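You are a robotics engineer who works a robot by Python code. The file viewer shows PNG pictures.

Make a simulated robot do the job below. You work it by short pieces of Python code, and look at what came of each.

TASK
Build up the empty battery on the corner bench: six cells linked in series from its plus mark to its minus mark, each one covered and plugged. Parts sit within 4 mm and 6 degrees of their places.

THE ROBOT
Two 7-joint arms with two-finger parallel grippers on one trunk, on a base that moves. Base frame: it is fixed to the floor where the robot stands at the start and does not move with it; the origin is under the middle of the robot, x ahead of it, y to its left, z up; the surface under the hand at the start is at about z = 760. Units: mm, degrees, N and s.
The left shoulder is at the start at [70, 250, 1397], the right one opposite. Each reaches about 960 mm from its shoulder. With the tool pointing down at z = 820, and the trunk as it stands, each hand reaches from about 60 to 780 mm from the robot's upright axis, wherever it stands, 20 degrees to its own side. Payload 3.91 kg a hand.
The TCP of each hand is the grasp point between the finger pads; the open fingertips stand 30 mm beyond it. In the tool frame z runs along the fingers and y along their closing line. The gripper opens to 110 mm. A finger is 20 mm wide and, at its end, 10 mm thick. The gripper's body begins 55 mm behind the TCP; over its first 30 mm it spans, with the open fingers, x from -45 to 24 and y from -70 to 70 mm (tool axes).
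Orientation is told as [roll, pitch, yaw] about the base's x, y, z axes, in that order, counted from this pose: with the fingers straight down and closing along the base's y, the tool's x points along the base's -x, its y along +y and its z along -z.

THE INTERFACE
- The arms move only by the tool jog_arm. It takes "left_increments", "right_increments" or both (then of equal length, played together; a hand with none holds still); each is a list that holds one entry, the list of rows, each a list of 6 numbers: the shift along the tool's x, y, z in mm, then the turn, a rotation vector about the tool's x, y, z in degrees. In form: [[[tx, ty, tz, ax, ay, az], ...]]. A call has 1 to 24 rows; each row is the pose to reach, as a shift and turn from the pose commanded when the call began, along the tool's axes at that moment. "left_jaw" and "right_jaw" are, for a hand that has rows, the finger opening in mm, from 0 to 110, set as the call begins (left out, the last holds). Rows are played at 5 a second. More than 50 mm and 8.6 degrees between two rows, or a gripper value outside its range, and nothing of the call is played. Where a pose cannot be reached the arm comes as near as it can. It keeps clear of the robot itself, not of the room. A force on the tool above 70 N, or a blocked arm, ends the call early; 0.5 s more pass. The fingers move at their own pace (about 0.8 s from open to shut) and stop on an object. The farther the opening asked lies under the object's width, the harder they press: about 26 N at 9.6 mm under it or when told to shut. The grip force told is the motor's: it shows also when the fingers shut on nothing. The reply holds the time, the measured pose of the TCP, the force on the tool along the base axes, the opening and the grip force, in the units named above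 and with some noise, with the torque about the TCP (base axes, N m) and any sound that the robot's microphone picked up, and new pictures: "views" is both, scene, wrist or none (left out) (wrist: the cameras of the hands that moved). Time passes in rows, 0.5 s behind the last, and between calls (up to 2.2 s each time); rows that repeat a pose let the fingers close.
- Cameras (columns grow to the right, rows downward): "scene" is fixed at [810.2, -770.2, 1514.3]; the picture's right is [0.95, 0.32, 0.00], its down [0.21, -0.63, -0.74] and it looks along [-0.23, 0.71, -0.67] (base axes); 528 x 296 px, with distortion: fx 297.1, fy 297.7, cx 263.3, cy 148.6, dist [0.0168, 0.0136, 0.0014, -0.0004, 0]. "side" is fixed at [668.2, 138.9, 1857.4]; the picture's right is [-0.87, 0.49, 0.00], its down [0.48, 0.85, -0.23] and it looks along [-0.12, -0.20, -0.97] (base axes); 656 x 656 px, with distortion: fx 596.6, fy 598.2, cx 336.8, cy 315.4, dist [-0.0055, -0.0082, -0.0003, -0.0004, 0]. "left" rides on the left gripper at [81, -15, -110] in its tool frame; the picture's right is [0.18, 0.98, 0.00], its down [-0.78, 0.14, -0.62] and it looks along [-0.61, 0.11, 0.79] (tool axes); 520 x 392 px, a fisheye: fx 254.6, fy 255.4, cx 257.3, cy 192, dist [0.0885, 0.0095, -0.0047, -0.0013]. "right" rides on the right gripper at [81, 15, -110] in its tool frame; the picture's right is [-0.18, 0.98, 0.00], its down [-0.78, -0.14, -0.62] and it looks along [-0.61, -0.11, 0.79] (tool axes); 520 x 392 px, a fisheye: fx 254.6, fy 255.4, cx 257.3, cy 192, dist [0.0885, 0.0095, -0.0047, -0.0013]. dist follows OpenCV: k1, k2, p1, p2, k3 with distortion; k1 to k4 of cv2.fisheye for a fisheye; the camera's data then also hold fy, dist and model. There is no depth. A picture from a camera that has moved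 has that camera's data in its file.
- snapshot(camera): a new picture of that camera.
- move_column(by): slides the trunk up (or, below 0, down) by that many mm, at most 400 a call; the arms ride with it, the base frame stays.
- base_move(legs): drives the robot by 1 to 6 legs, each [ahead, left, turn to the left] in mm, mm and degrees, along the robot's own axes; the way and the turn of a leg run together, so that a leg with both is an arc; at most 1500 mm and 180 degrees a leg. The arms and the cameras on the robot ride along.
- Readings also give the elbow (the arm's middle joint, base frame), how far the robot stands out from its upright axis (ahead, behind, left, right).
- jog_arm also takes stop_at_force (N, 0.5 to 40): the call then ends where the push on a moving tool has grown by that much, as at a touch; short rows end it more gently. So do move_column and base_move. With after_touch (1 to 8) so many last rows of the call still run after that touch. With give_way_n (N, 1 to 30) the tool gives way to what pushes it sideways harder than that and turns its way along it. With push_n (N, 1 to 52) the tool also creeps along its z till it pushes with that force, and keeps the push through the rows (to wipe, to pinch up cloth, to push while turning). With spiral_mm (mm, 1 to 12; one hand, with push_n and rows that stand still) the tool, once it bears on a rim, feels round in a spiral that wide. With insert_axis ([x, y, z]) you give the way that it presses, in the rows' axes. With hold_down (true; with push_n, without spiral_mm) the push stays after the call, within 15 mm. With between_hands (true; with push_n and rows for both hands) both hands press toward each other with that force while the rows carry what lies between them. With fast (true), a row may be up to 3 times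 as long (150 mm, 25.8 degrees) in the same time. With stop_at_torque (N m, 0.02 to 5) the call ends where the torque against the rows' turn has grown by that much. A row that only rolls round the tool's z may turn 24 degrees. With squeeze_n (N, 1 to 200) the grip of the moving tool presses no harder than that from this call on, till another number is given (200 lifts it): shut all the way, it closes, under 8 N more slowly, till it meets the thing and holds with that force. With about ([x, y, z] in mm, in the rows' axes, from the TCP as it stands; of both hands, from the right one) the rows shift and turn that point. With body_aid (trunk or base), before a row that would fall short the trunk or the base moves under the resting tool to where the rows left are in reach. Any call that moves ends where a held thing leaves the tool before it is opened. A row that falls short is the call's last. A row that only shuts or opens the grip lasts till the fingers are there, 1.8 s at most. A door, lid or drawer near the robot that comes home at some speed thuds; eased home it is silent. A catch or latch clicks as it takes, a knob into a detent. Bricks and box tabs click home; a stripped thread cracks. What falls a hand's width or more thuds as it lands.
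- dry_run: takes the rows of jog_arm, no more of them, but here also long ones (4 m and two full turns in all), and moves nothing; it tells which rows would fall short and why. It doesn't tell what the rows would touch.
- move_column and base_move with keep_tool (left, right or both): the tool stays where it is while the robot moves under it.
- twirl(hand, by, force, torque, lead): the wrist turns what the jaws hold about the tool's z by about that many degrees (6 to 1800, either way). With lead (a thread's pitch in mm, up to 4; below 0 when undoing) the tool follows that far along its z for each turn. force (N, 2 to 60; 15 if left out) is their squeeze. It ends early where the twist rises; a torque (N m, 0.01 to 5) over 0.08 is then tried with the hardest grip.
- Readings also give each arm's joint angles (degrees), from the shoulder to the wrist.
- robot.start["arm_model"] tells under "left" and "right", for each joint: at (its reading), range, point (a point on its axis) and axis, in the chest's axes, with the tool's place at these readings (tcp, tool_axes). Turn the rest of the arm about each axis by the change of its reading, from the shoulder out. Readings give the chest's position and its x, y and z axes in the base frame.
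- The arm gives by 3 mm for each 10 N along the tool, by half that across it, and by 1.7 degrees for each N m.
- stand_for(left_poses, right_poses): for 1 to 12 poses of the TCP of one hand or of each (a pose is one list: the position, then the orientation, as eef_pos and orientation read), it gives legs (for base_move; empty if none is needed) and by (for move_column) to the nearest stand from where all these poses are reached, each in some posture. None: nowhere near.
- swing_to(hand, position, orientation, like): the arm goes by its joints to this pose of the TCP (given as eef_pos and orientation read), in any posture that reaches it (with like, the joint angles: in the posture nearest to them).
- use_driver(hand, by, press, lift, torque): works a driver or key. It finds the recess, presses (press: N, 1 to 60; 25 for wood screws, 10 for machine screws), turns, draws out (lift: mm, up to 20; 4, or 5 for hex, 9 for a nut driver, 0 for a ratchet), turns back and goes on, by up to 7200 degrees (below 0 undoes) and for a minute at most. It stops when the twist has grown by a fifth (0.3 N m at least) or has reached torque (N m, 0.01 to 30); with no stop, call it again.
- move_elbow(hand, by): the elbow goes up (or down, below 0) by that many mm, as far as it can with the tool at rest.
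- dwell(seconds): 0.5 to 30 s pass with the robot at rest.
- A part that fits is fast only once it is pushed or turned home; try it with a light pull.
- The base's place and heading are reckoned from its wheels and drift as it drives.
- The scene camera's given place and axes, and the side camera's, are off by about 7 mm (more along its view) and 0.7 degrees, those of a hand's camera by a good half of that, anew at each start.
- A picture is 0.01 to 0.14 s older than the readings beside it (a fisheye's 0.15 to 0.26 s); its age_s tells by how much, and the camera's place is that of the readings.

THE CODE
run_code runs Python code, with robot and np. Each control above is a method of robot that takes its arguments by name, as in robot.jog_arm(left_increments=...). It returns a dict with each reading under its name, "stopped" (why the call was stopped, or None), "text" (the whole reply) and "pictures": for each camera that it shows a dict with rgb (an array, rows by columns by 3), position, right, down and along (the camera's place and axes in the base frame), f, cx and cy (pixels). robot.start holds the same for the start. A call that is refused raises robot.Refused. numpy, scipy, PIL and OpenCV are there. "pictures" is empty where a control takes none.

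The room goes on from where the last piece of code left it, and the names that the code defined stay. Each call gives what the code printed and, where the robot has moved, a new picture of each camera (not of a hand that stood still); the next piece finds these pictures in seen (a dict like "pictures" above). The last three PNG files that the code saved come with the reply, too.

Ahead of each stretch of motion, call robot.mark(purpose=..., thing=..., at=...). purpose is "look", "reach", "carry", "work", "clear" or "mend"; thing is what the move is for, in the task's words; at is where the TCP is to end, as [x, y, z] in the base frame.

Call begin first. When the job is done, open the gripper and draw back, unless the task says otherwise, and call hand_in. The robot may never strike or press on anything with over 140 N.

Request:
begin()

```text
The code runs in /workdir/runs/start0.
time: 0.0
left_eef_pos: [677.5, 223.9, 1131.8]
left_orientation: [0.0, 0.0, 0.1]
left_force: [0.1, 0.1, 0.3]
left_torque: [0.02, -0.01, 0.0]
left_opening: 109.8
left_gripper_force: 0.0
left_joint angles: [51.7, 21.9, -34.5, 82.1, 44.7, -115.4, 31.3]
left_elbow: [372.7, 387.2, 1175.6]
right_eef_pos: [440.9, -236.7, 1106.0]
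right_orientation: [0.0, 0.0, -0.1]
right_force: [-0.6, -0.7, 0.3]
right_torque: [0.03, 0.0, -0.03]
right_opening: 110.1
right_gripper_force: 0.1
right_joint angles: [40.3, 49.4, -48.7, 127.1, -114.9, 106.9, -117.6]
right_elbow: [258.2, -545.1, 1197.5]
trunk travel left (down, up): [-832.0, 108.0]
robot x, y, heading: [-1.9, 1.6, 0.1]
stands out: [734.0, 290.0, 473.0, 627.0]
chest position: [5.0, -1.0, 1396.8]
chest axes: [[1.0, 0.0, -0.0038], [0.0, 1.0, 0.0004], [0.0038, -0.0004, 1.0]]
at 0 s; pictures: scene, right, left, side
```

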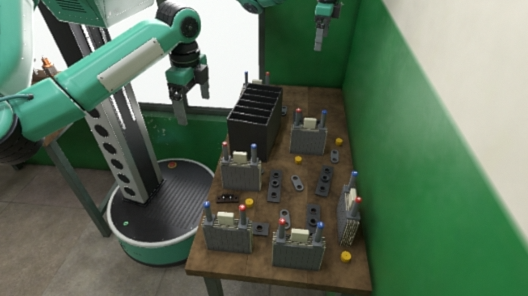

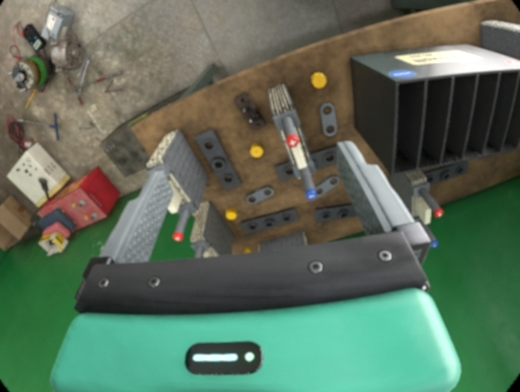

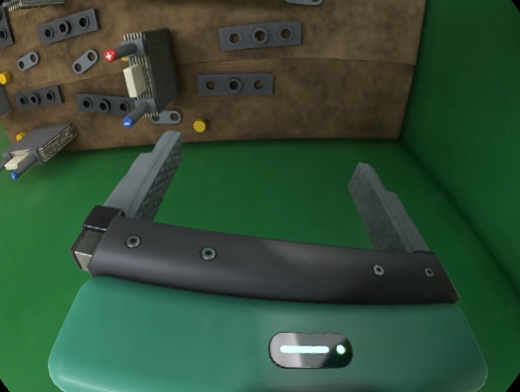

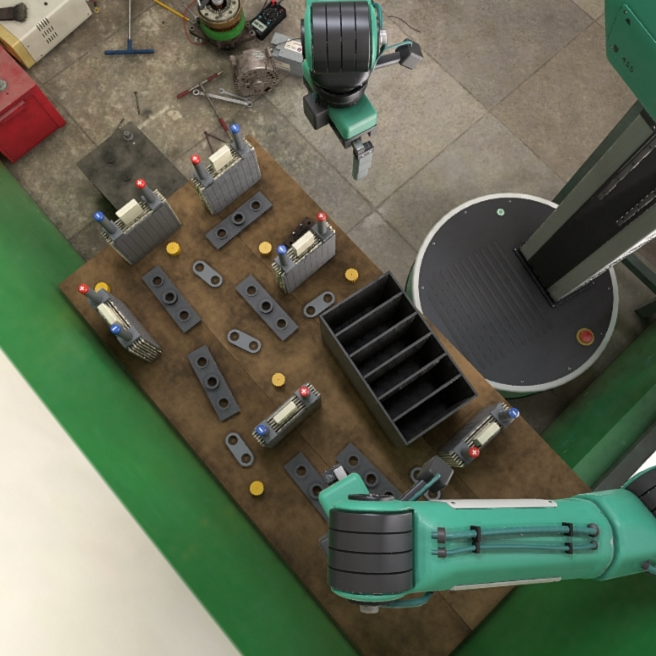

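```python
import numpy as np, cv2
from PIL import Image
print(robot.start.keys())
P=robot.start['pictures']
for k,v in P.items():
    print(k,{a:b for a,b in v.items() if a!='rgb'})
print(robot.start['arm_model'])
def up(rgb,s,box=None,name='a.png'):
    im=Image.fromarray(rgb)
    if box: im=im.crop(box)
    im=im.resize((int(im.width*s),int(im.height*s)),Image.LANCZOS); im.save(name)
up(P['side']['rgb'],3,(50,100,350,400),'a.png')
up(P['side']['rgb'],3,(230,250,560,580),'b.png')
up(P['scene']['rgb'],5,(170,50,390,296),'c.png')
```

```text
dict_keys(['stopped', 'text', 'time', 'left_eef_pos', 'left_orientation', 'left_force', 'left_torque', 'left_opening', 'left_gripper_force', 'left_joint angles', 'left_elbow', 'right_eef_pos', 'right_orientation', 'right_force', 'right_torque', 'right_opening', 'right_gripper_force', 'right_joint angles', 'right_elbow', 'trunk travel left (down, up)', 'robot x, y, heading', 'stands out', 'chest position', 'chest axes', 'pictures', 'arm_model'])
scene {'position': array([ 810.2, -770.2, 1514.3]), 'right': array([0.9489, 0.3156, 0.    ]), 'down': array([ 0.2109, -0.6343, -0.7438]), 'along': array([-0.2347,  0.7058, -0.6684]), 'f': 297.1, 'cx': 263.3, 'cy': 148.6, 'fy': 297.7, 'dist': array([ 0.0168,  0.0136,  0.0014, -0.0004,  0.    ]), 'model': 'radial', 'age_s': 0.039}
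right {'position': array([ 361.6, -222.6, 1216.5]), 'right': array([1.786e-01, 9.839e-01, 6.000e-04]), 'down': array([ 0.776 , -0.1413,  0.6146]), 'along': array([ 0.6048, -0.1094, -0.7888]), 'f': 254.6, 'cx': 257.3, 'cy': 192.0, 'fy': 255.4, 'dist': array([ 0.0885,  0.0095, -0.0047, -0.0013]), 'model': 'fisheye', 'age_s': 0.247}
left {'position': array([ 597.4,  207.9, 1241. ]), 'right': array([-1.773e-01,  9.841e-01,  1.000e-04]), 'down': array([0.778 , 0.1402, 0.6125]), 'along': array([ 0.6028,  0.1087, -0.7904]), 'f': 254.6, 'cx': 257.3, 'cy': 192.0, 'fy': 255.4, 'dist': array([ 0.0885,  0.0095, -0.0047, -0.0013]), 'model': 'fisheye', 'age_s': 0.246}
side {'position': array([ 668.2,  138.9, 1857.4]), 'right': array([-0.8698,  0.4935,  0.    ]), 'down': array([ 0.4797,  0.8455, -0.2346]), 'along': array([-0.1158, -0.2041, -0.9721]), 'f': 596.6, 'cx': 336.8, 'cy': 315.4, 'fy': 598.2, 'dist': array([-0.0055, -0.0082, -0.0003, -0.0004,  0.    ]), 'model': 'radial', 'age_s': 0.016}
{'left': {'at': [51.71, 21.91, -34.49, 82.06, 44.66, -115.44, 31.27], 'range': [[-66.0, 170.0], [-23.0, 147.0], [-147.0, 147.0], [2.0, 144.0], [-164.0, 164.0], [-115.0, 115.0], [-172.0, 172.0]], 'point': [[64.7, 175.0, 0.5], [64.7, 250.6, 0.5], [152.3, 295.3, -68.2], [370.3, 389.2, -218.0], [474.0, 342.6, -179.3], [667.5, 224.7, -70.0], [667.8, 224.7, -125.0]], 'axis': [[0.0, -1.0, 0.0004], [0.6166, 0.0003, 0.7873], [-0.7304, -0.3729, 0.5722], [-0.1071, -0.7649, -0.6351], [-0.769, 0.4686, -0.4347], [-0.5192, -0.8547, -0.003], [-0.0064, 0.0004, 1.0]], 'slides': [False, False, False, False, False, False, False], 'tcp': [668.7, 224.6, -260.0], 'tool_axes': [[-1.0, 0.0001, -0.0064], [0.0001, 1.0, -0.0004], [0.0064, -0.0004, -1.0]]}, 'right': {'at': [40.25, 49.43, -48.66, 127.1, -114.95, 106.94, -117.62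], 'range': [[-66.0, 170.0], [-23.0, 147.0], [-147.0, 147.0], [2.0, 144.0], [-164.0, 164.0], [-115.0, 115.0], [-172.0, 172.0]], 'point': [[64.7, -173.8, 0.7], [64.7, -249.4, 0.7], [115.3, -340.6, -58.6], [251.0, -543.6, -197.2], [320.5, -449.4, -170.3], [431.6, -236.1, -96.4], [431.9, -236.2, -151.4]], 'axis': [[0.0, -1.0, 0.0004], [-0.7607, -0.0003, -0.6491], [0.4221, -0.7599, -0.4944], [0.2456, -0.4291, 0.8692], [0.4415, 0.8478, 0.2939], [-0.8861, 0.4635, -0.0061], [0.0067, -0.0005, -1.0]], 'slides': [False, False, False, False, False, False, False], 'tcp': [432.8, -236.2, -286.4], 'tool_axes': [[-1.0, -0.0002, -0.0067], [-0.0002, 1.0, -0.0005], [0.0067, -0.0005, -1.0]]}}
at 0 s; pictures: a.png, b.png, c.png
```

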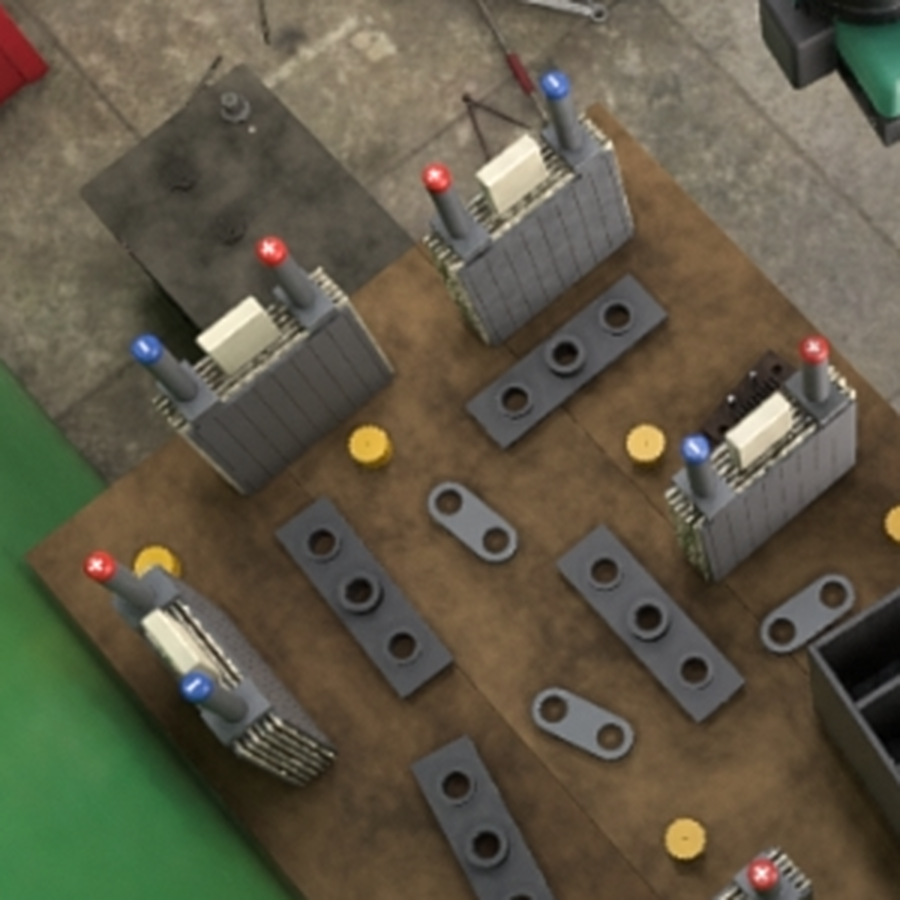

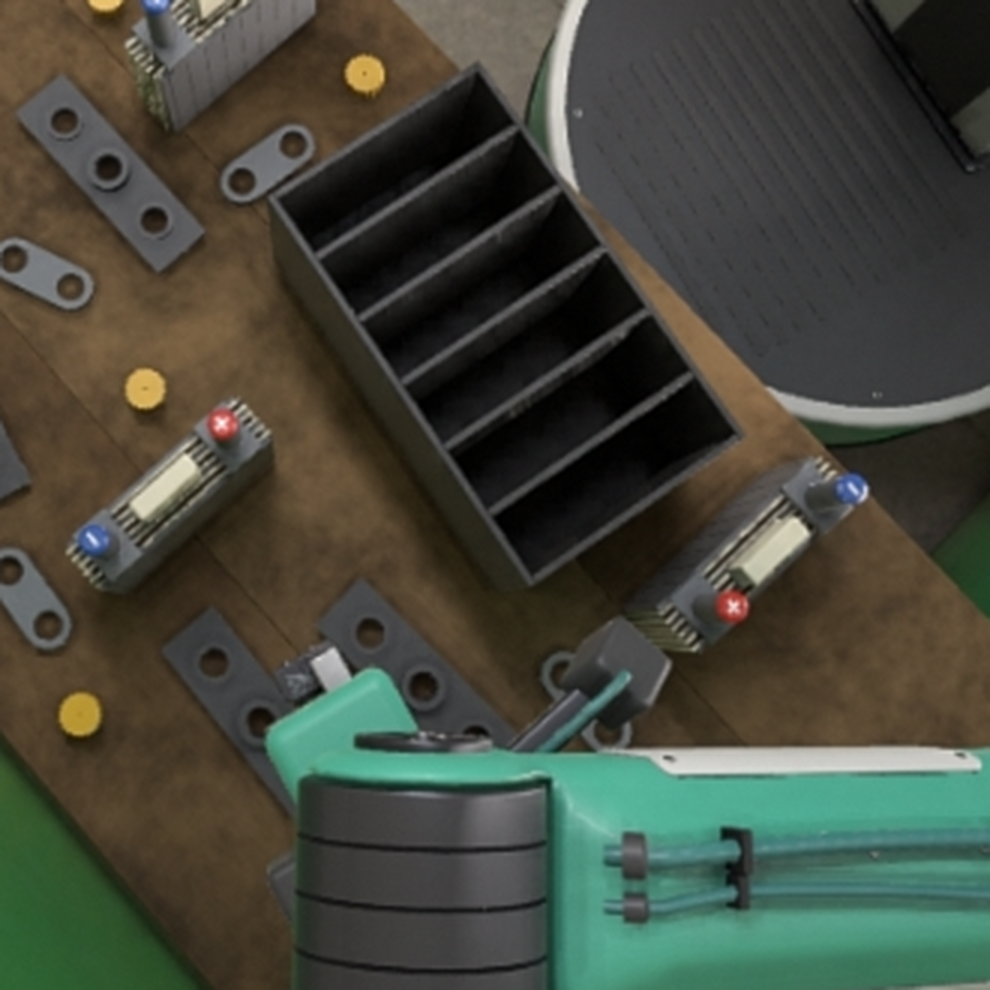

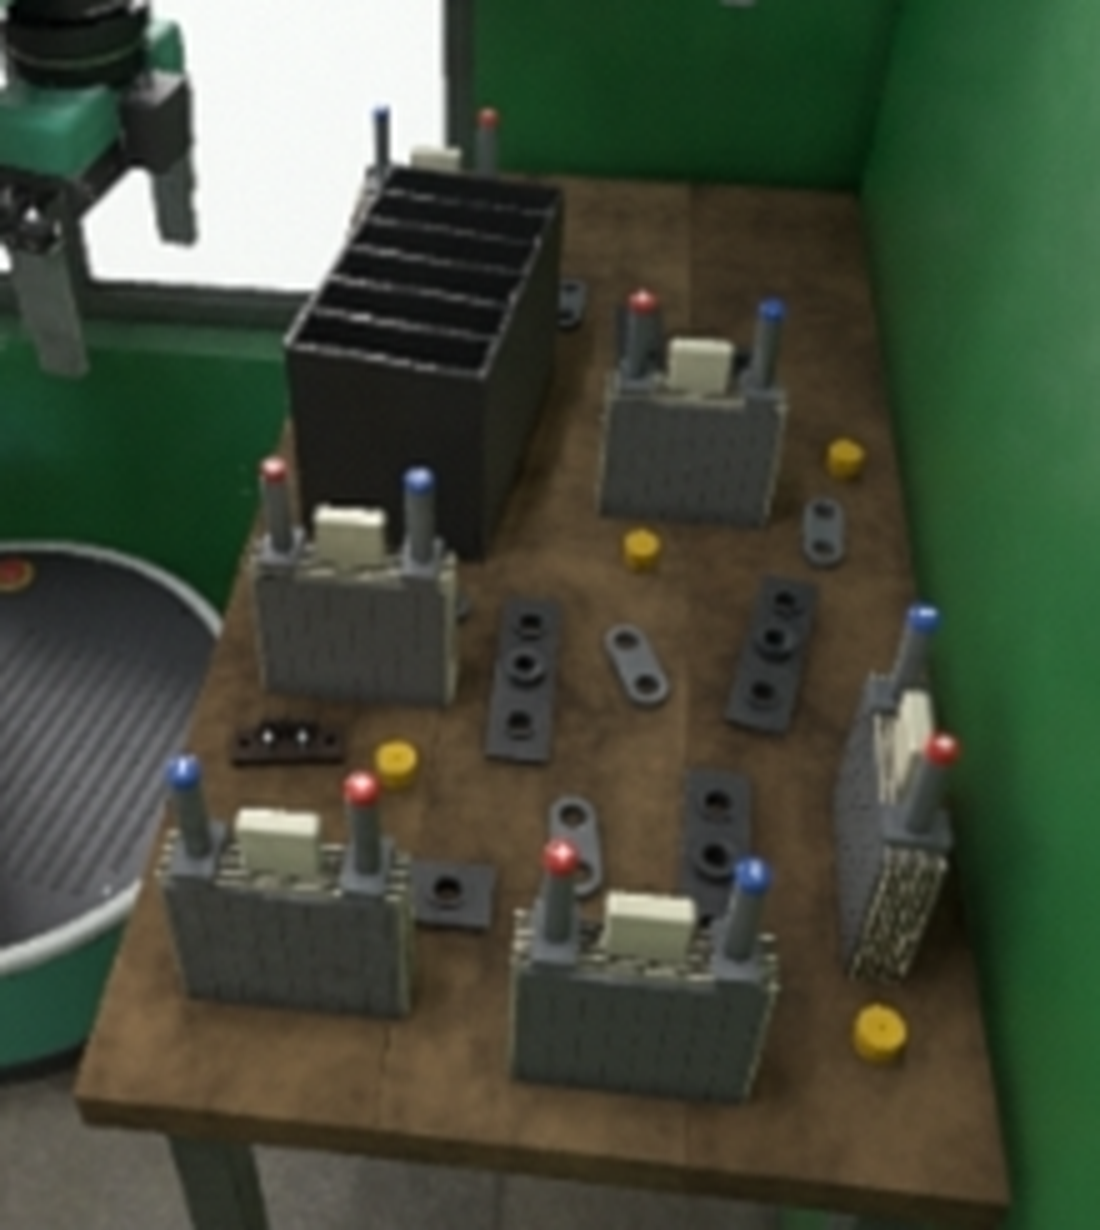

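```python
up(P['right']['rgb'],4,(260,0,520,260),'a.png')
up(P['right']['rgb'],4,(120,50,380,280),'b.png')
up(P['left']['rgb'],3,(0,0,430,200),'c.png')
```

```text
at 0 s; pictures: a.png, b.png, c.png
```

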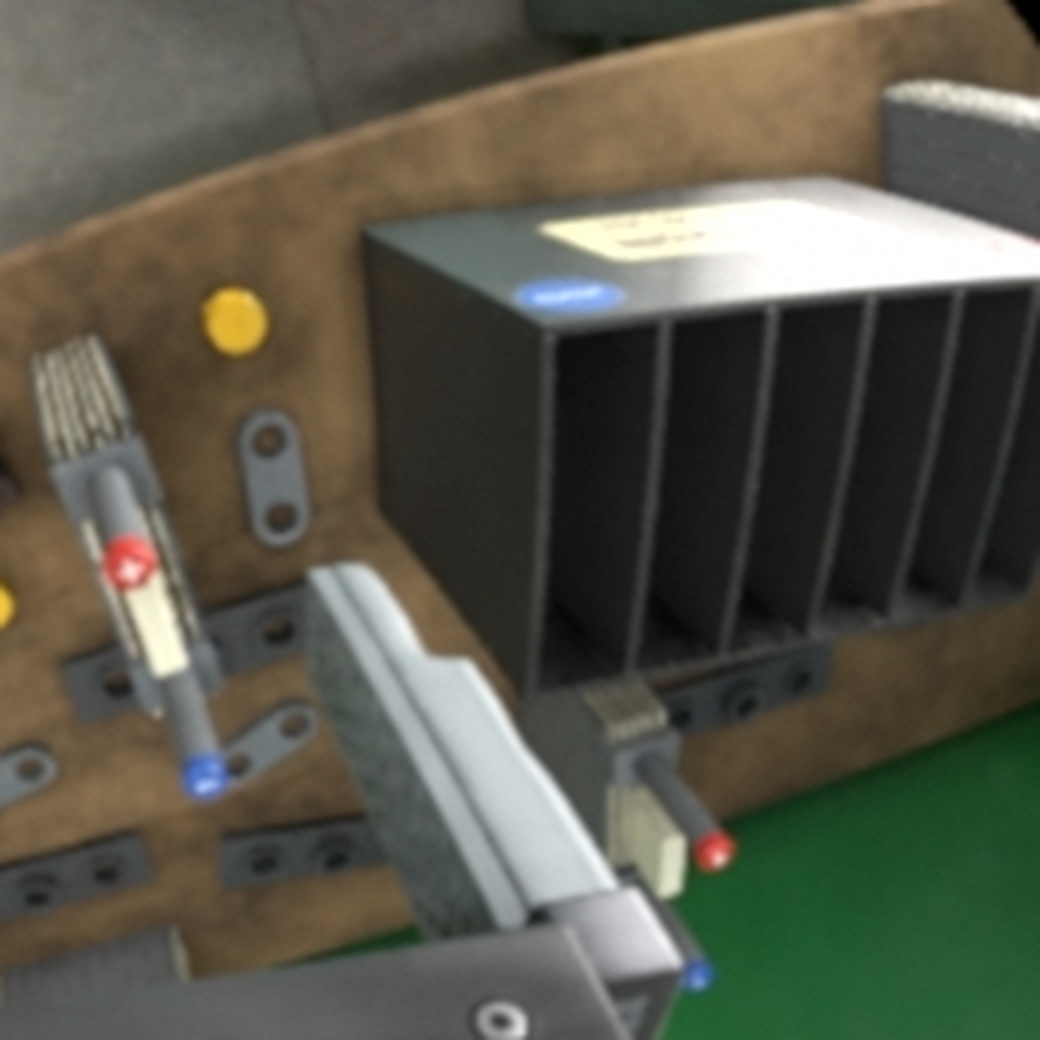

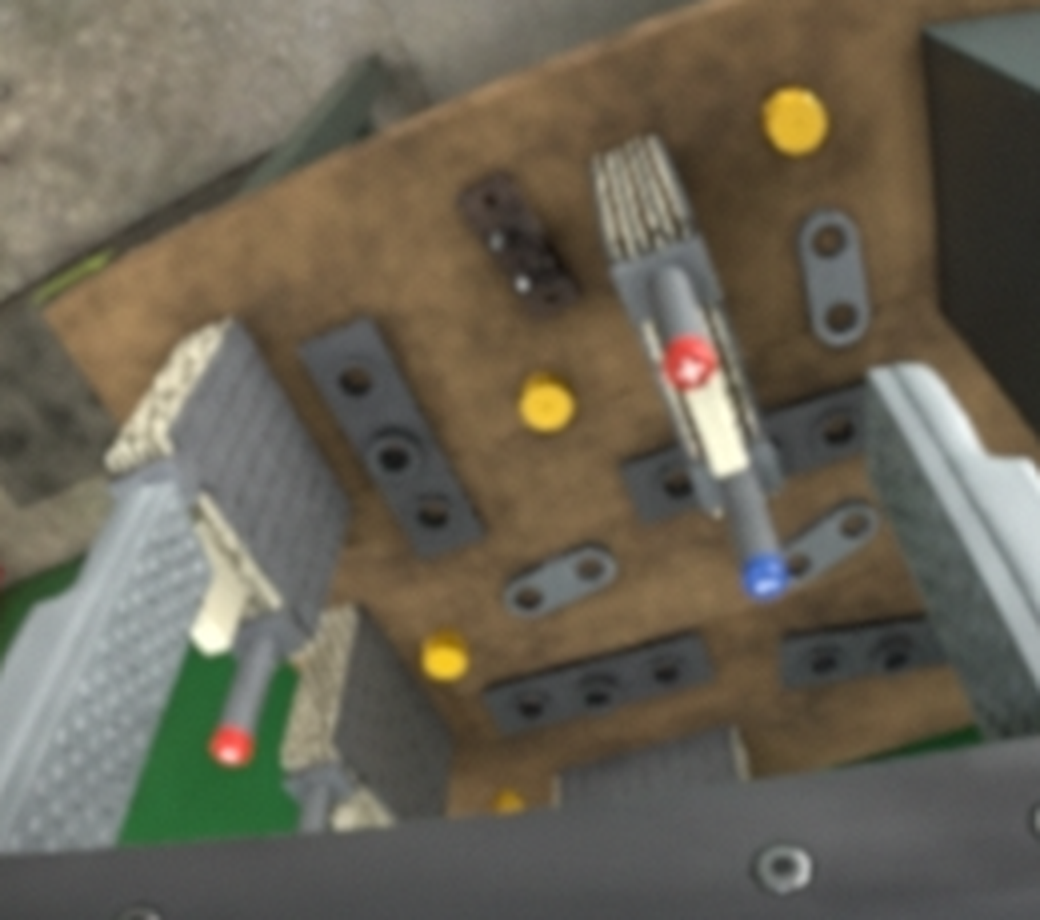

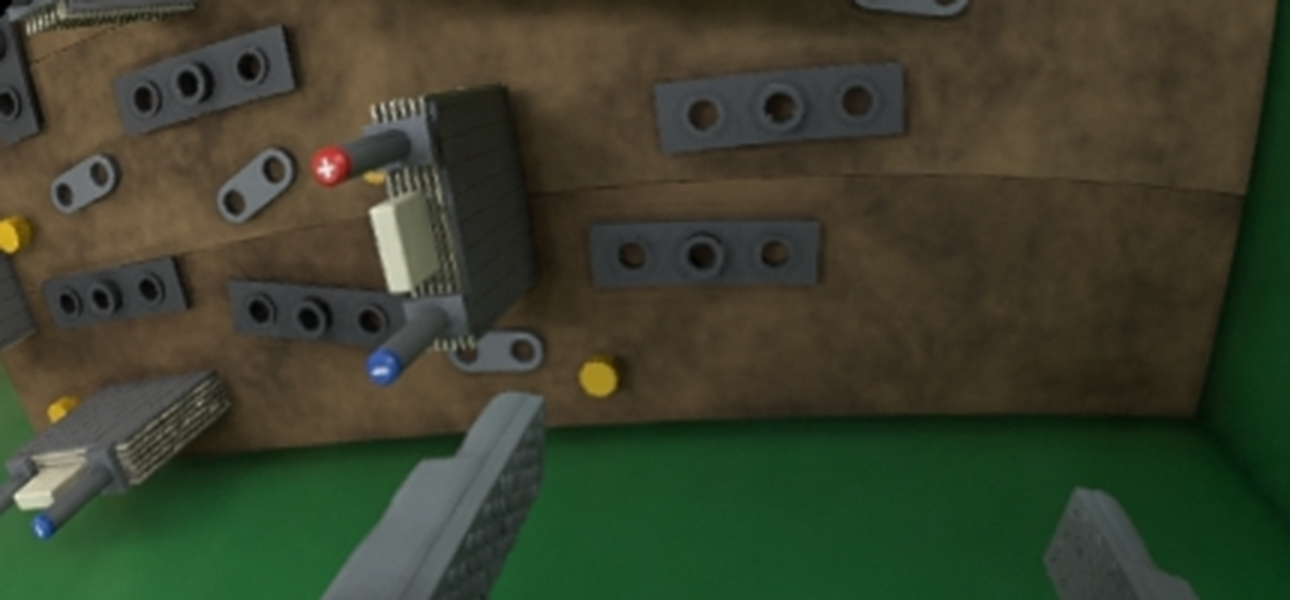

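```python
import time, datetime
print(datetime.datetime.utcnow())
from scipy.spatial.transform import Rotation as Rot
from scipy.optimize import least_squares
def camR(c): 
    R=np.array([c['right'],c['down'],c['along']],float)
    u,s,vt=np.linalg.svd(R); return u@vt
def proj(c,X):
    X=np.atleast_2d(np.array(X,float)); Xc=(X-c['position'])@camR(c).T
    d=np.array(c['dist'],float)
    if c['model']=='fisheye':
        r=np.hypot(Xc[:,0],Xc[:,1]); th=np.arctan2(r,Xc[:,2])
        td=th*(1+d[0]*th**2+d[1]*th**4+d[2]*th**6+d[3]*th**8)
        s=td/np.maximum(r,1e-9); x=Xc[:,0]*s; y=Xc[:,1]*s
    else:
        a=Xc[:,0]/Xc[:,2]; b=Xc[:,1]/Xc[:,2]; r2=a*a+b*b
        k=1+d[0]*r2+d[1]*r2**2+d[4]*r2**3
        x=a*k+2*d[2]*a*b+d[3]*(r2+2*a*a); y=b*k+d[2]*(r2+2*b*b)+2*d[3]*a*b
    return np.stack([c['f']*x+c['cx'],c['fy']*y+c['cy']],1)
def ray(c,uv):
    uv=np.atleast_2d(np.array(uv,float)); d=np.array(c['dist'],float)
    x=(uv[:,0]-c['cx'])/c['f']; y=(uv[:,1]-c['cy'])/c['fy']
    if c['model']=='fisheye':
        td=np.hypot(x,y); th=td.copy()
        for _ in range(30): th=td/(1+d[0]*th**2+d[1]*th**4+d[2]*th**6+d[3]*th**8)
        s=np.sin(th)/np.maximum(td,1e-9); v=np.stack([x*s,y*s,np.cos(th)],1)
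    else:
        a,b=x.copy(),y.copy()
        for _ in range(20):
            r2=a*a+b*b; k=1+d[0]*r2+d[1]*r2**2+d[4]*r2**3
            a,b=(x-2*d[2]*a*b-d[3]*(r2+2*a*a))/k,(y-d[2]*(r2+2*b*b)-2*d[3]*a*b)/k
        v=np.stack([a,b,np.ones_like(a)],1); v/=np.linalg.norm(v,axis=1,keepdims=True)
    return v@camR(c)
def onz(c,uv,z):
    v=ray(c,uv); t=(z-c['position'][2])/v[:,2]
    return c['position']+v*t[:,None]
def tri(obs):
    A=np.zeros((3,3)); b=np.zeros(3)
    for c,uv in obs:
        v=ray(c,uv)[0]; M=np.eye(3)-np.outer(v,v); A+=M; b+=M@c['position']
    X=np.linalg.solve(A,b)
    return X,[np.round(proj(c,X)[0]-np.array(uv),1) for c,uv in obs]
def snap(cam,n=1):
    ims=[];cs=[]
    for i in range(n):
        r=robot.snapshot(camera=cam); c=r['pictures'][cam]; ims.append(c['rgb'].astype(float)); cs.append(c)
    c=dict(cs[-1]); c['rgb']=np.clip(np.mean(ims,0),0,255).round().astype(np.uint8)
    for k in ['position','right','down','along']: c[k]=np.mean([q[k] for q in cs],0)
    c['r']={k:v for k,v in r.items() if k not in('pictures',)}
    return c
S0={k:snap(k,6) for k in ['scene','side','left','right']}
print(S0['left']['r'])
for k in S0: print(k,S0[k]['position'],S0[k]['along'])
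def zoom(c,box,s,name,pts=None,gain=1.0,gamma=1.0,step=10):
    x0,y0,x1,y1=box
    im=c['rgb'].astype(float)/255
    im=(np.clip(im*gain,0,1)**gamma*255).astype(np.uint8)
    M=np.array([[s,0,(0.5-x0)*s-0.5],[0,s,(0.5-y0)*s-0.5]],float)
    o=cv2.warpAffine(im,M,(int((x1-x0)*s),int((y1-y0)*s)),flags=cv2.INTER_CUBIC)
    o=np.ascontiguousarray(o)
    if step:
        for x in range(int(np.ceil(x0/step))*step,x1,step):
            X=int((x-x0+0.5)*s); cv2.line(o,(X,0),(X,8),(255,255,0),1)
            if x%(2*step)==0: cv2.putText(o,str(x),(X-12,22),0,0.42,(255,255,0),1)
        for y in range(int(np.ceil(y0/step))*step,y1,step):
            Y=int((y-y0+0.5)*s); cv2.line(o,(0,Y),(8,Y),(255,255,0),1)
            if y%(2*step)==0: cv2.putText(o,str(y),(10,Y+4),0,0.42,(255,255,0),1)
    if pts is not None:
        for p in pts:
            X=(p[0]-x0+0.5)*s-0.5;Y=(p[1]-y0+0.5)*s-0.5
            if abs(X)<1e4 and abs(Y)<1e4: cv2.circle(o,(int(X*16),int(Y*16)),24,(0,255,0),-1,cv2.LINE_AA,4)
    if name: Image.fromarray(o).save(name)
    return o
zoom(S0['right'],(380,10,520,110),8,'a.png',gamma=3)
zoom(S0['side'],(310,260,490,450),6,'b.png',gamma=0.7)
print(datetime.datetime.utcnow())
```

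```text
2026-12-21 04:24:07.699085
{'stopped': None, 'text': 'taken', 'taken': ''}
scene [ 810.2 -770.2 1514.3] [-0.2347  0.7058 -0.6684]
side [ 668.2  138.9 1857.4] [-0.1158 -0.2041 -0.9721]
left [ 597.4  207.9 1241. ] [ 0.6028  0.1087 -0.7904]
right [ 361.6 -222.6 1216.5] [ 0.6048 -0.1094 -0.7888]
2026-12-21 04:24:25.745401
at 0 s; pictures: a.png, b.png
```

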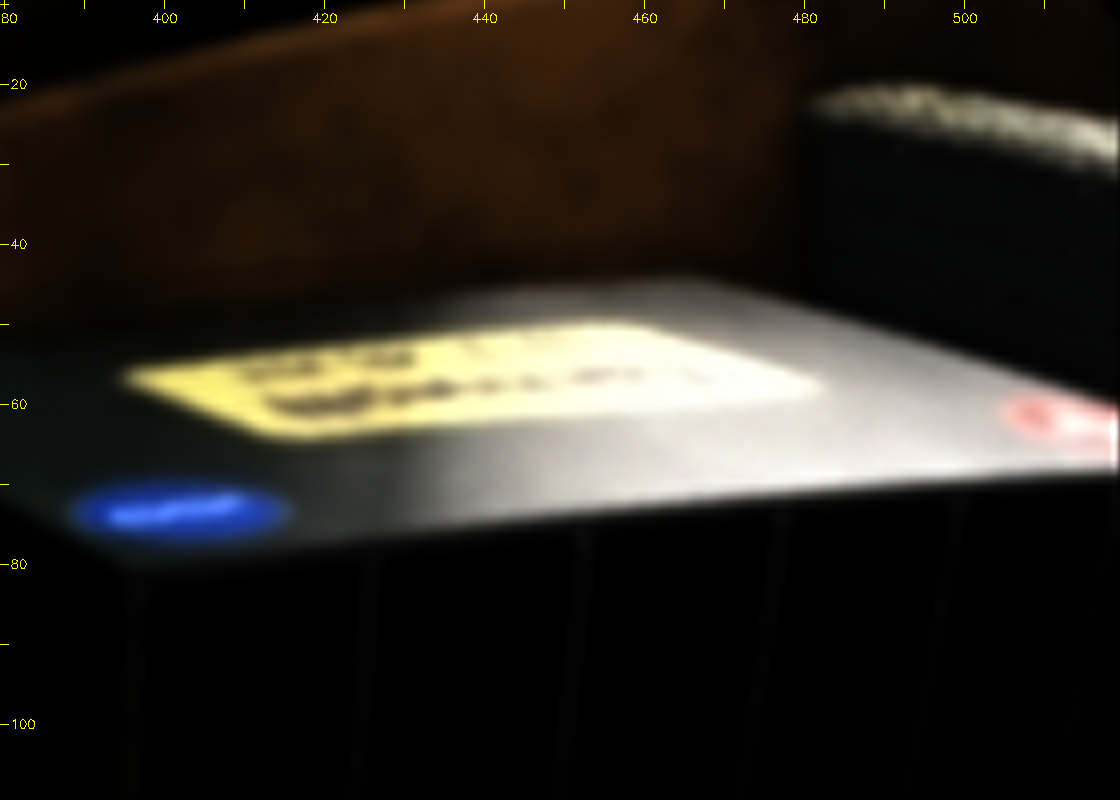

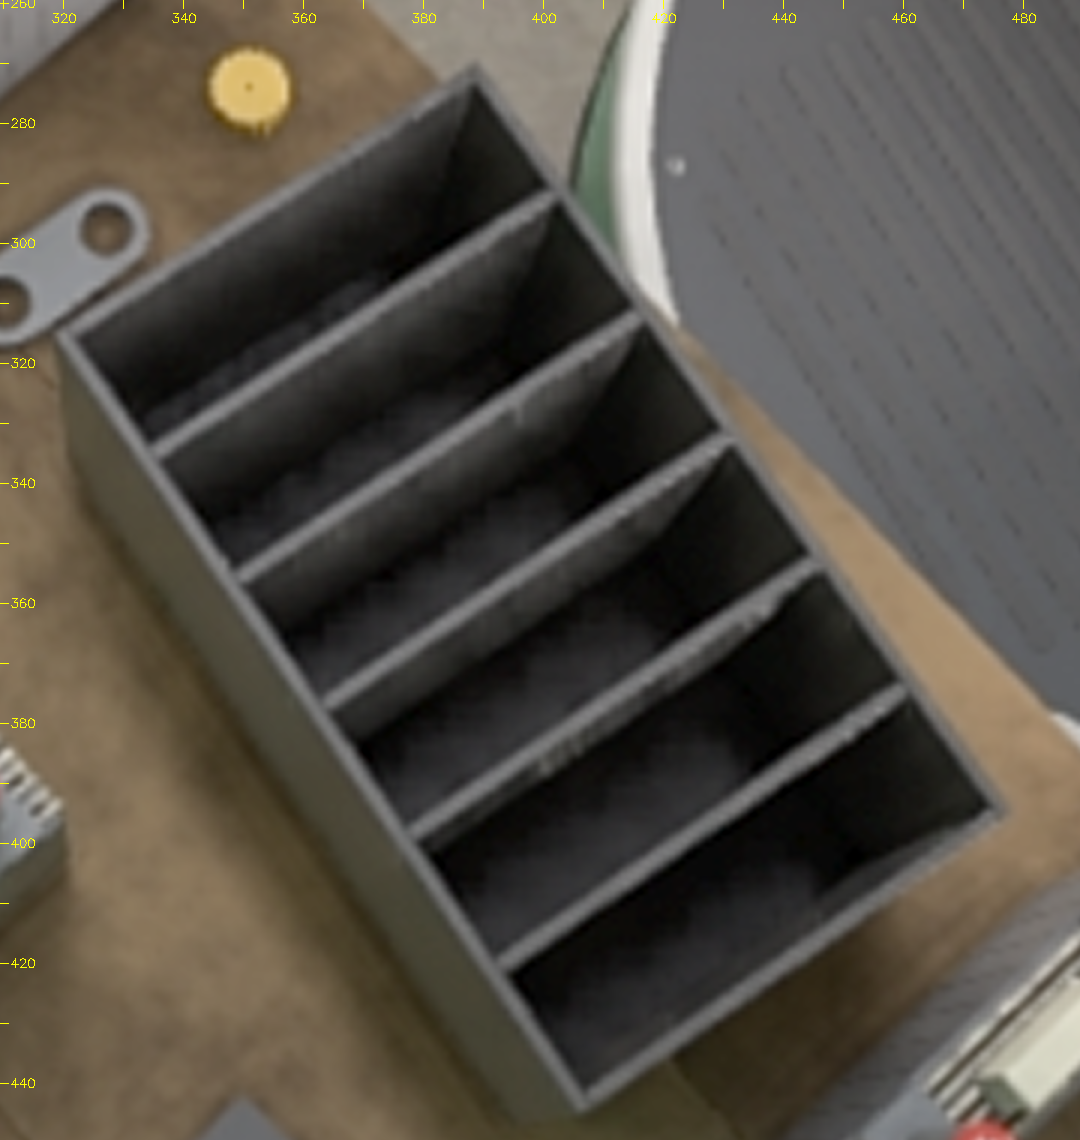

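```python
from scipy import ndimage as ndi
def blobs(c,col,minA=6):
    im=c['rgb']; h=cv2.cvtColor(im,cv2.COLOR_RGB2HSV).astype(int)
    H,S,V=h[...,0],h[...,1],h[...,2]
    if col=='r': m=((H<7)|(H>170))&(S>110)&(V>110)
    if col=='b': m=(H>100)&(H<125)&(S>110)&(V>100)
    if col=='y': m=(H>17)&(H<32)&(S>140)&(V>150)
    m=ndi.binary_closing(m,iterations=2)
    l,n=ndi.label(m); out=[]
    for i in range(1,n+1):
        mm=(l==i)
        if mm.sum()<minA: continue
        ys,xs=np.nonzero(mm); hull=cv2.convexHull(np.stack([xs,ys],1).astype(np.int32))
        f=np.zeros(m.shape,np.uint8); cv2.fillConvexPoly(f,hull,1); ys,xs=np.nonzero(f)
        out.append((round(xs.mean(),1),round(ys.mean(),1),len(xs)))
    return out
for k in S0:
    for col in 'rby': print(k,col,blobs(S0[k],col))
zoom(S0['scene'],(180,60,380,190),6,'a.png',gamma=0.75)
zoom(S0['scene'],(180,160,380,296),6,'b.png',gamma=0.75)
```

```text
scene r [(np.float64(357.3), np.float64(199.2), 23), (np.float64(241.8), np.float64(207.6), 21), (np.float64(281.2), np.float64(221.6), 20)]
scene b [(np.float64(324.0), np.float64(111.3), 7), (np.float64(354.5), np.float64(173.5), 8), (np.float64(206.0), np.float64(204.8), 13), (np.float64(319.2), np.float64(224.8), 27)]
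scene y [(np.float64(298.0), np.float64(158.3), 18), (np.float64(248.8), np.float64(201.3), 37), (np.float64(345.9), np.float64(255.2), 57)]
side r [(np.float64(23.9), np.float64(108.5), 3834), (np.float64(195.5), np.float64(158.7), 77), (np.float64(140.0), np.float64(183.2), 90), (np.float64(320.8), np.float64(215.9), 75), (np.float64(83.1), np.float64(288.3), 82), (np.float64(585.5), np.float64(336.7), 63), (np.float64(303.5), np.float64(390.9), 77), (np.float64(473.9), np.float64(451.4), 89)]
side b [(np.float64(234.6), np.float64(128.6), 48), (np.float64(98.8), np.float64(215.6), 69), (np.float64(281.0), np.float64(252.5), 8), (np.float64(115.3), np.float64(328.6), 66), (np.float64(513.1), np.float64(411.9), 54), (np.float64(260.8), np.float64(429.5), 70)]
side y [(np.float64(169.6), np.float64(8.3), 58), (np.float64(172.6), np.float64(247.5), 131), (np.float64(351.5), np.float64(274.5), 114), (np.float64(101.7), np.float64(286.3), 95), (np.float64(277.8), np.float64(379.1), 75), (np.float64(256.2), np.float64(487.6), 150)]
left r [(np.float64(109.4), np.float64(54.7), 127)]
left b [(np.float64(127.1), np.float64(121.5), 81), (np.float64(13.6), np.float64(174.7), 36)]
left y [(np.float64(3.3), np.float64(78.4), 38), (np.float64(198.7), np.float64(125.9), 91), (np.float64(18.5), np.float64(136.6), 27)]
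right r [(np.float64(17.7), np.float64(57.7), 7), (np.float64(291.6), np.float64(140.2), 129), (np.float64(81.9), np.float64(200.3), 2589), (np.float64(437.9), np.float64(211.6), 54), (np.float64(56.8), np.float64(230.7), 197), (np.float64(177.8), np.float64(235.4), 61)]
right b [(np.float64(393.2), np.float64(72.8), 13), (np.float64(310.7), np.float64(192.6), 71), (np.float64(434.0), np.float64(243.0), 39)]
right y [(np.float64(318.6), np.float64(79.7), 183), (np.float64(255.9), np.float64(150.9), 121), (np.float64(230.8), np.float64(214.7), 79), (np.float64(46.2), np.float64(235.9), 12), (np.float64(58.3), np.float64(241.7), 7)]
at 0 s; pictures: a.png, b.png
```

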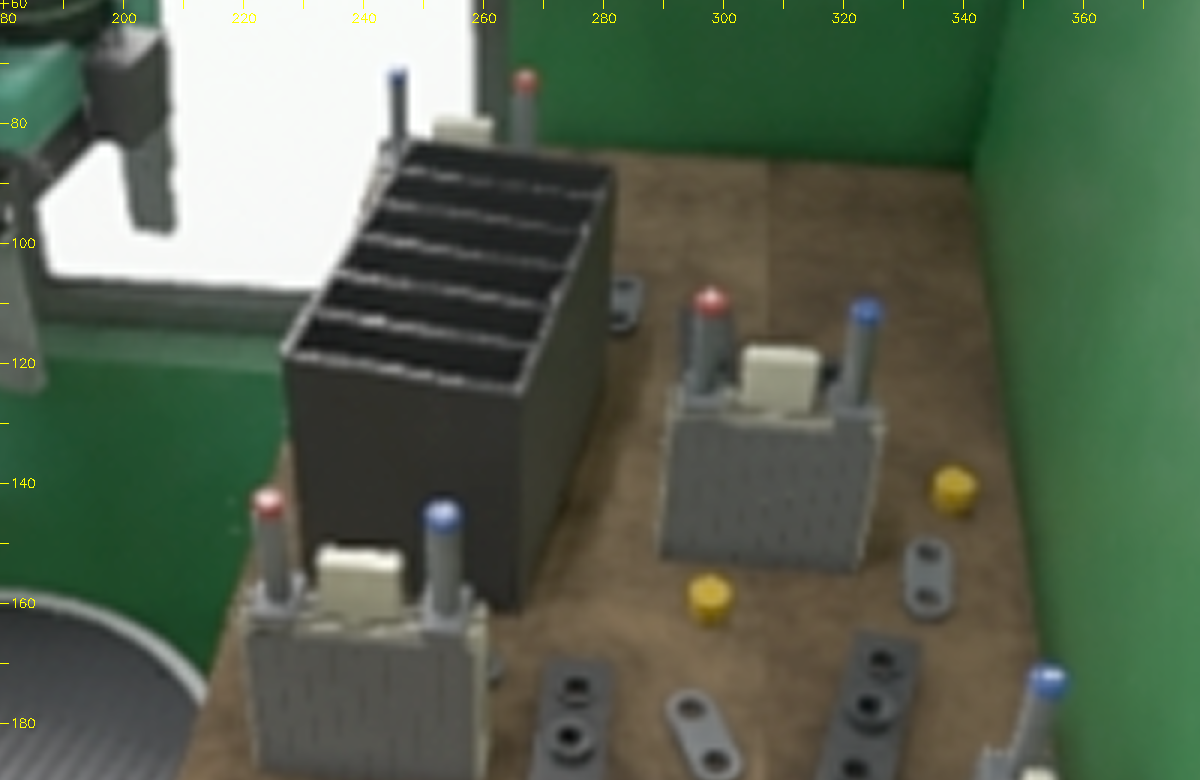

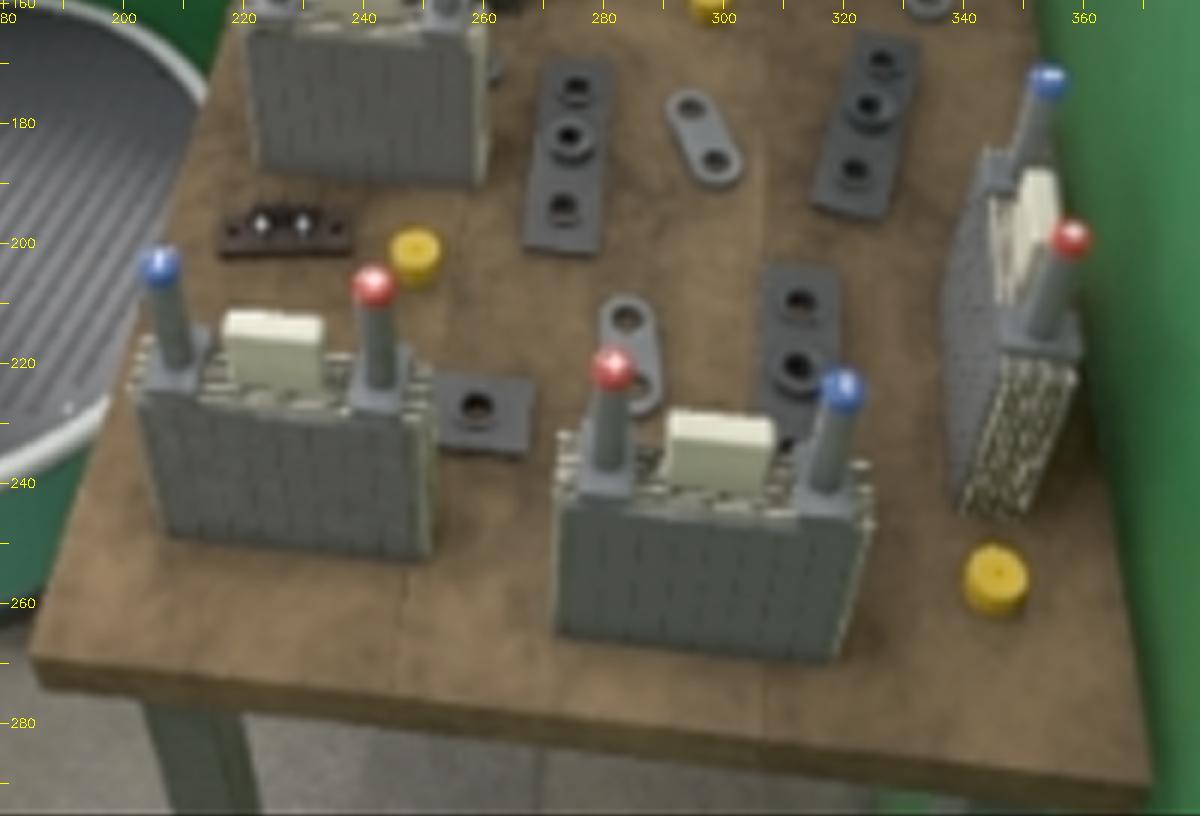

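```python
zoom(S0['side'],(170,110,370,320),6,'a.png',gamma=0.8)
zoom(S0['side'],(55,170,255,380),6,'b.png',gamma=0.8)
zoom(S0['side'],(180,320,380,520),6,'c.png',gamma=0.8)
```

```text
at 0 s; pictures: a.png, b.png, c.png
```

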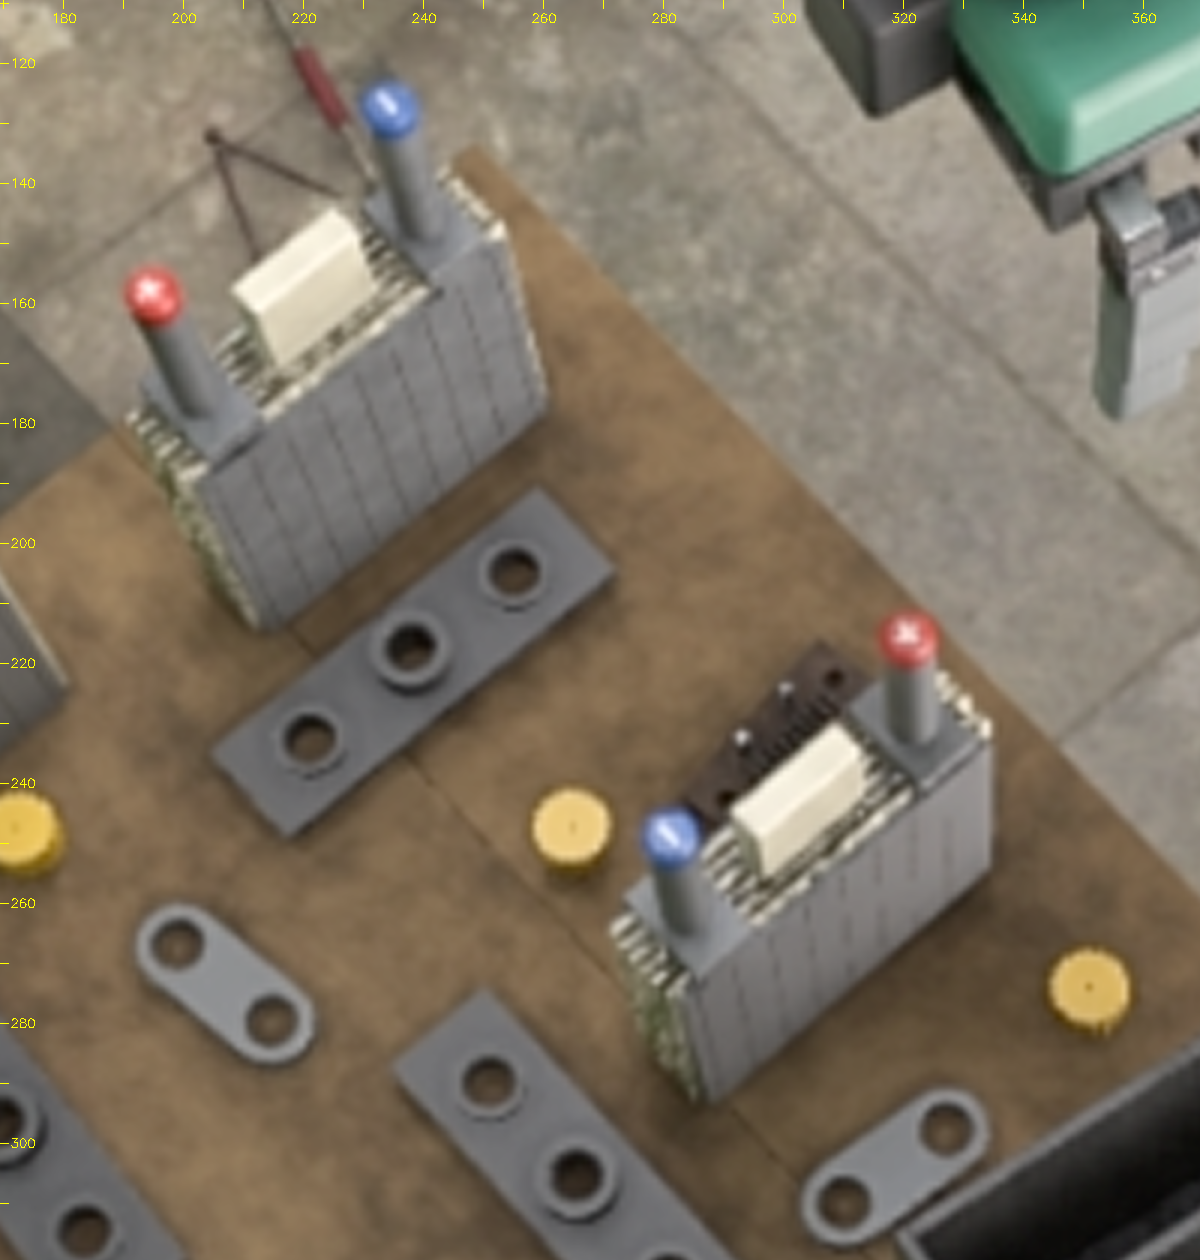

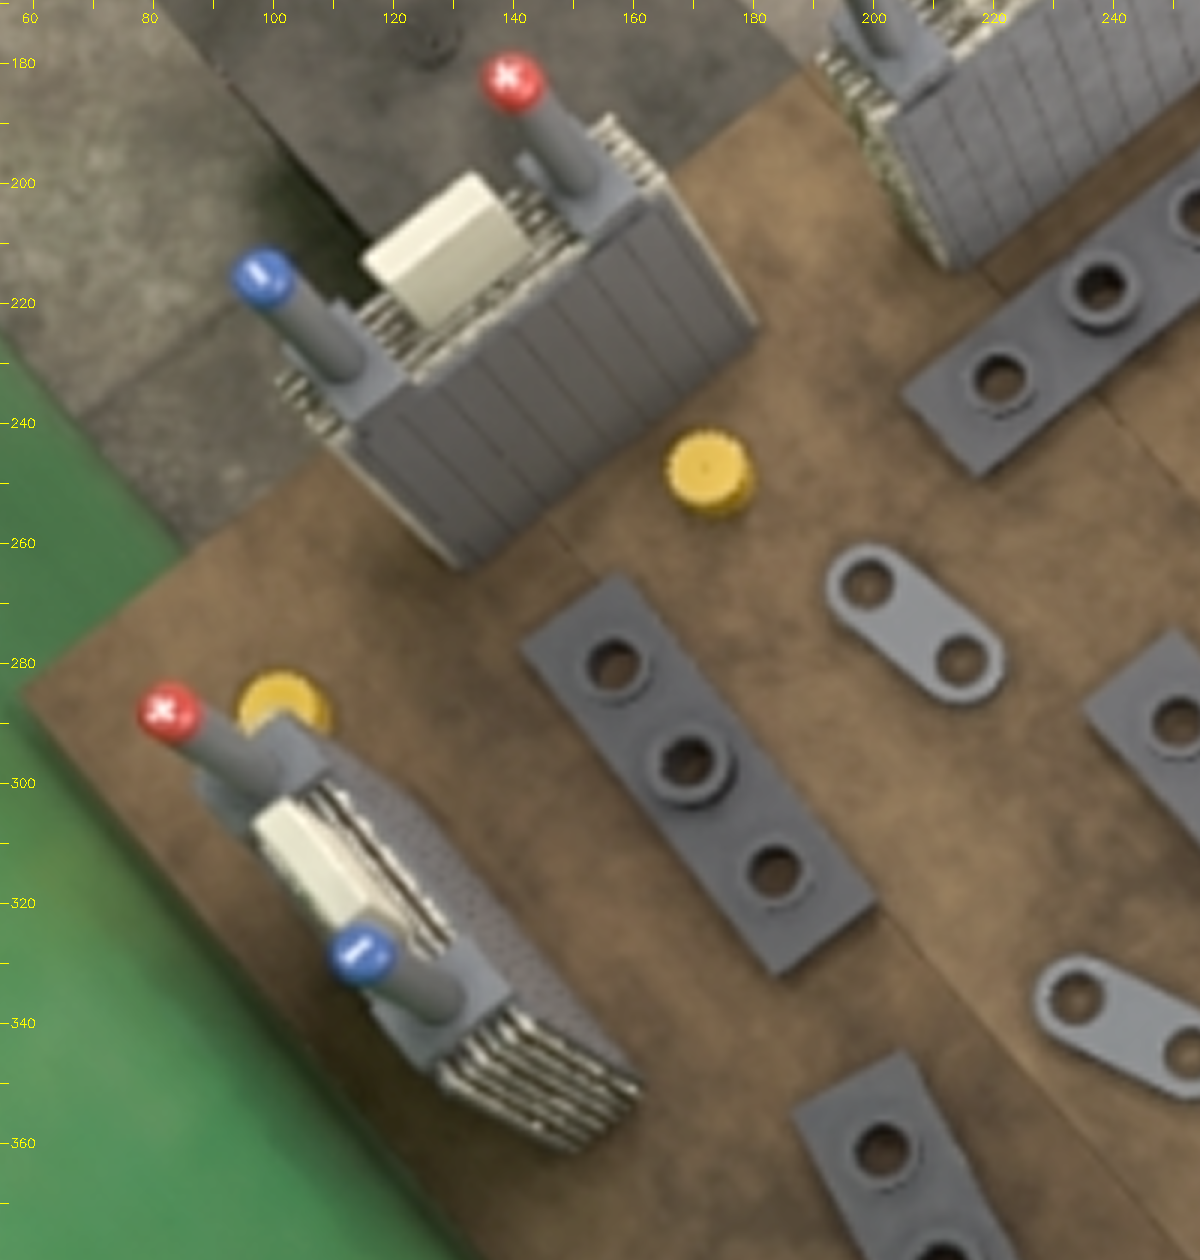

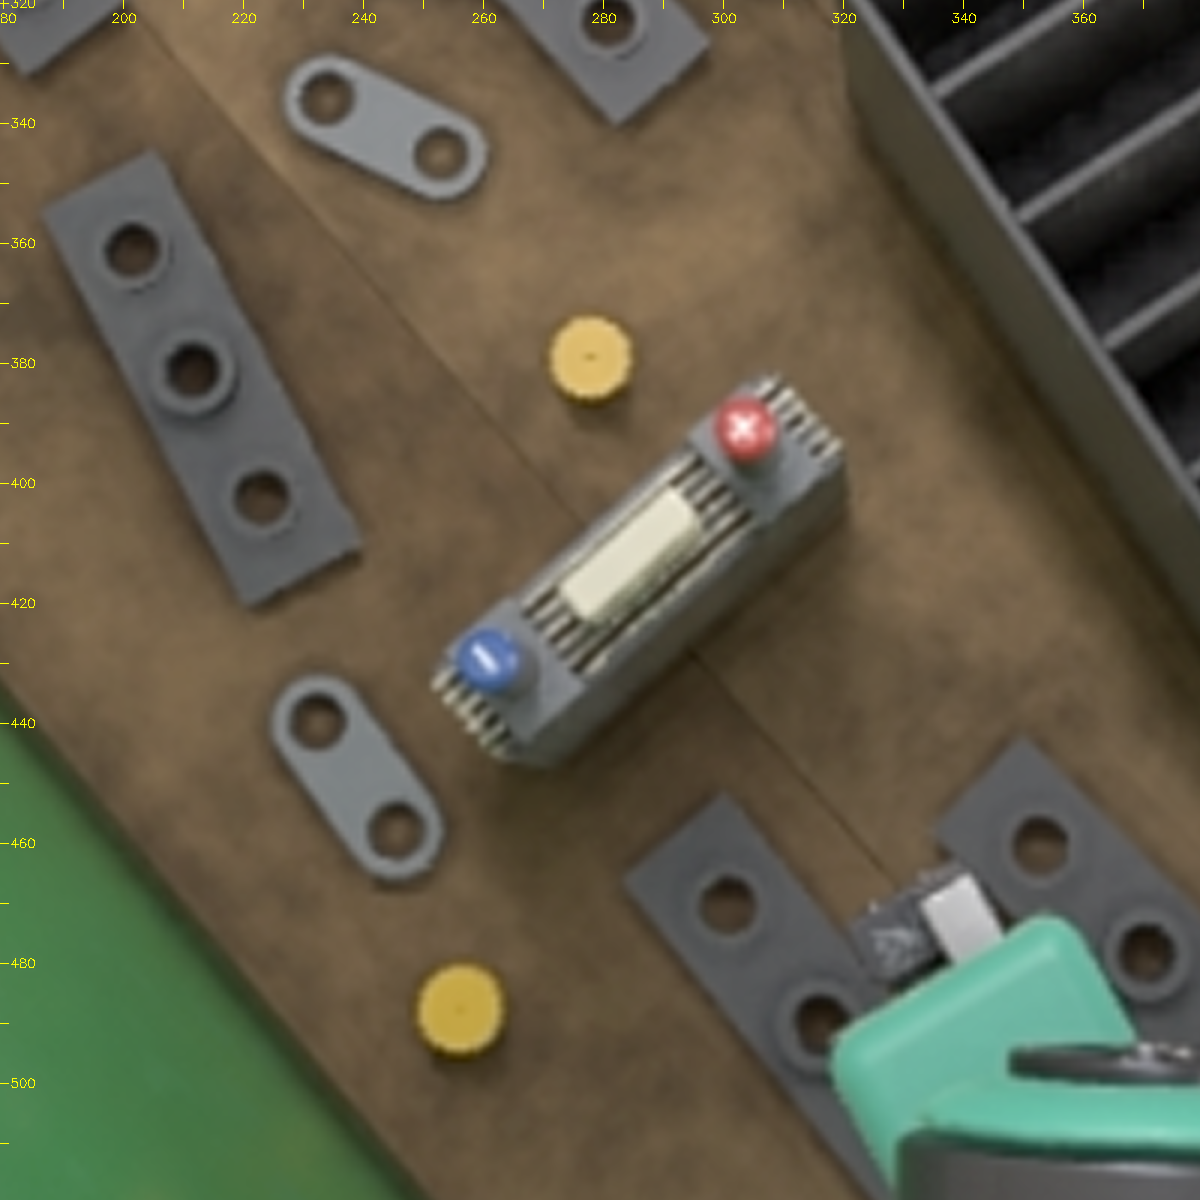

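```python
zoom(S0['left'],(0,0,210,190),6,'a.png',gamma=0.7)
zoom(S0['right'],(160,60,360,260),6,'b.png',gamma=0.8)
zoom(S0['right'],(330,20,520,260),5,'c.png',gamma=0.7)
```

```text
at 0 s; pictures: a.png, b.png, c.png
```

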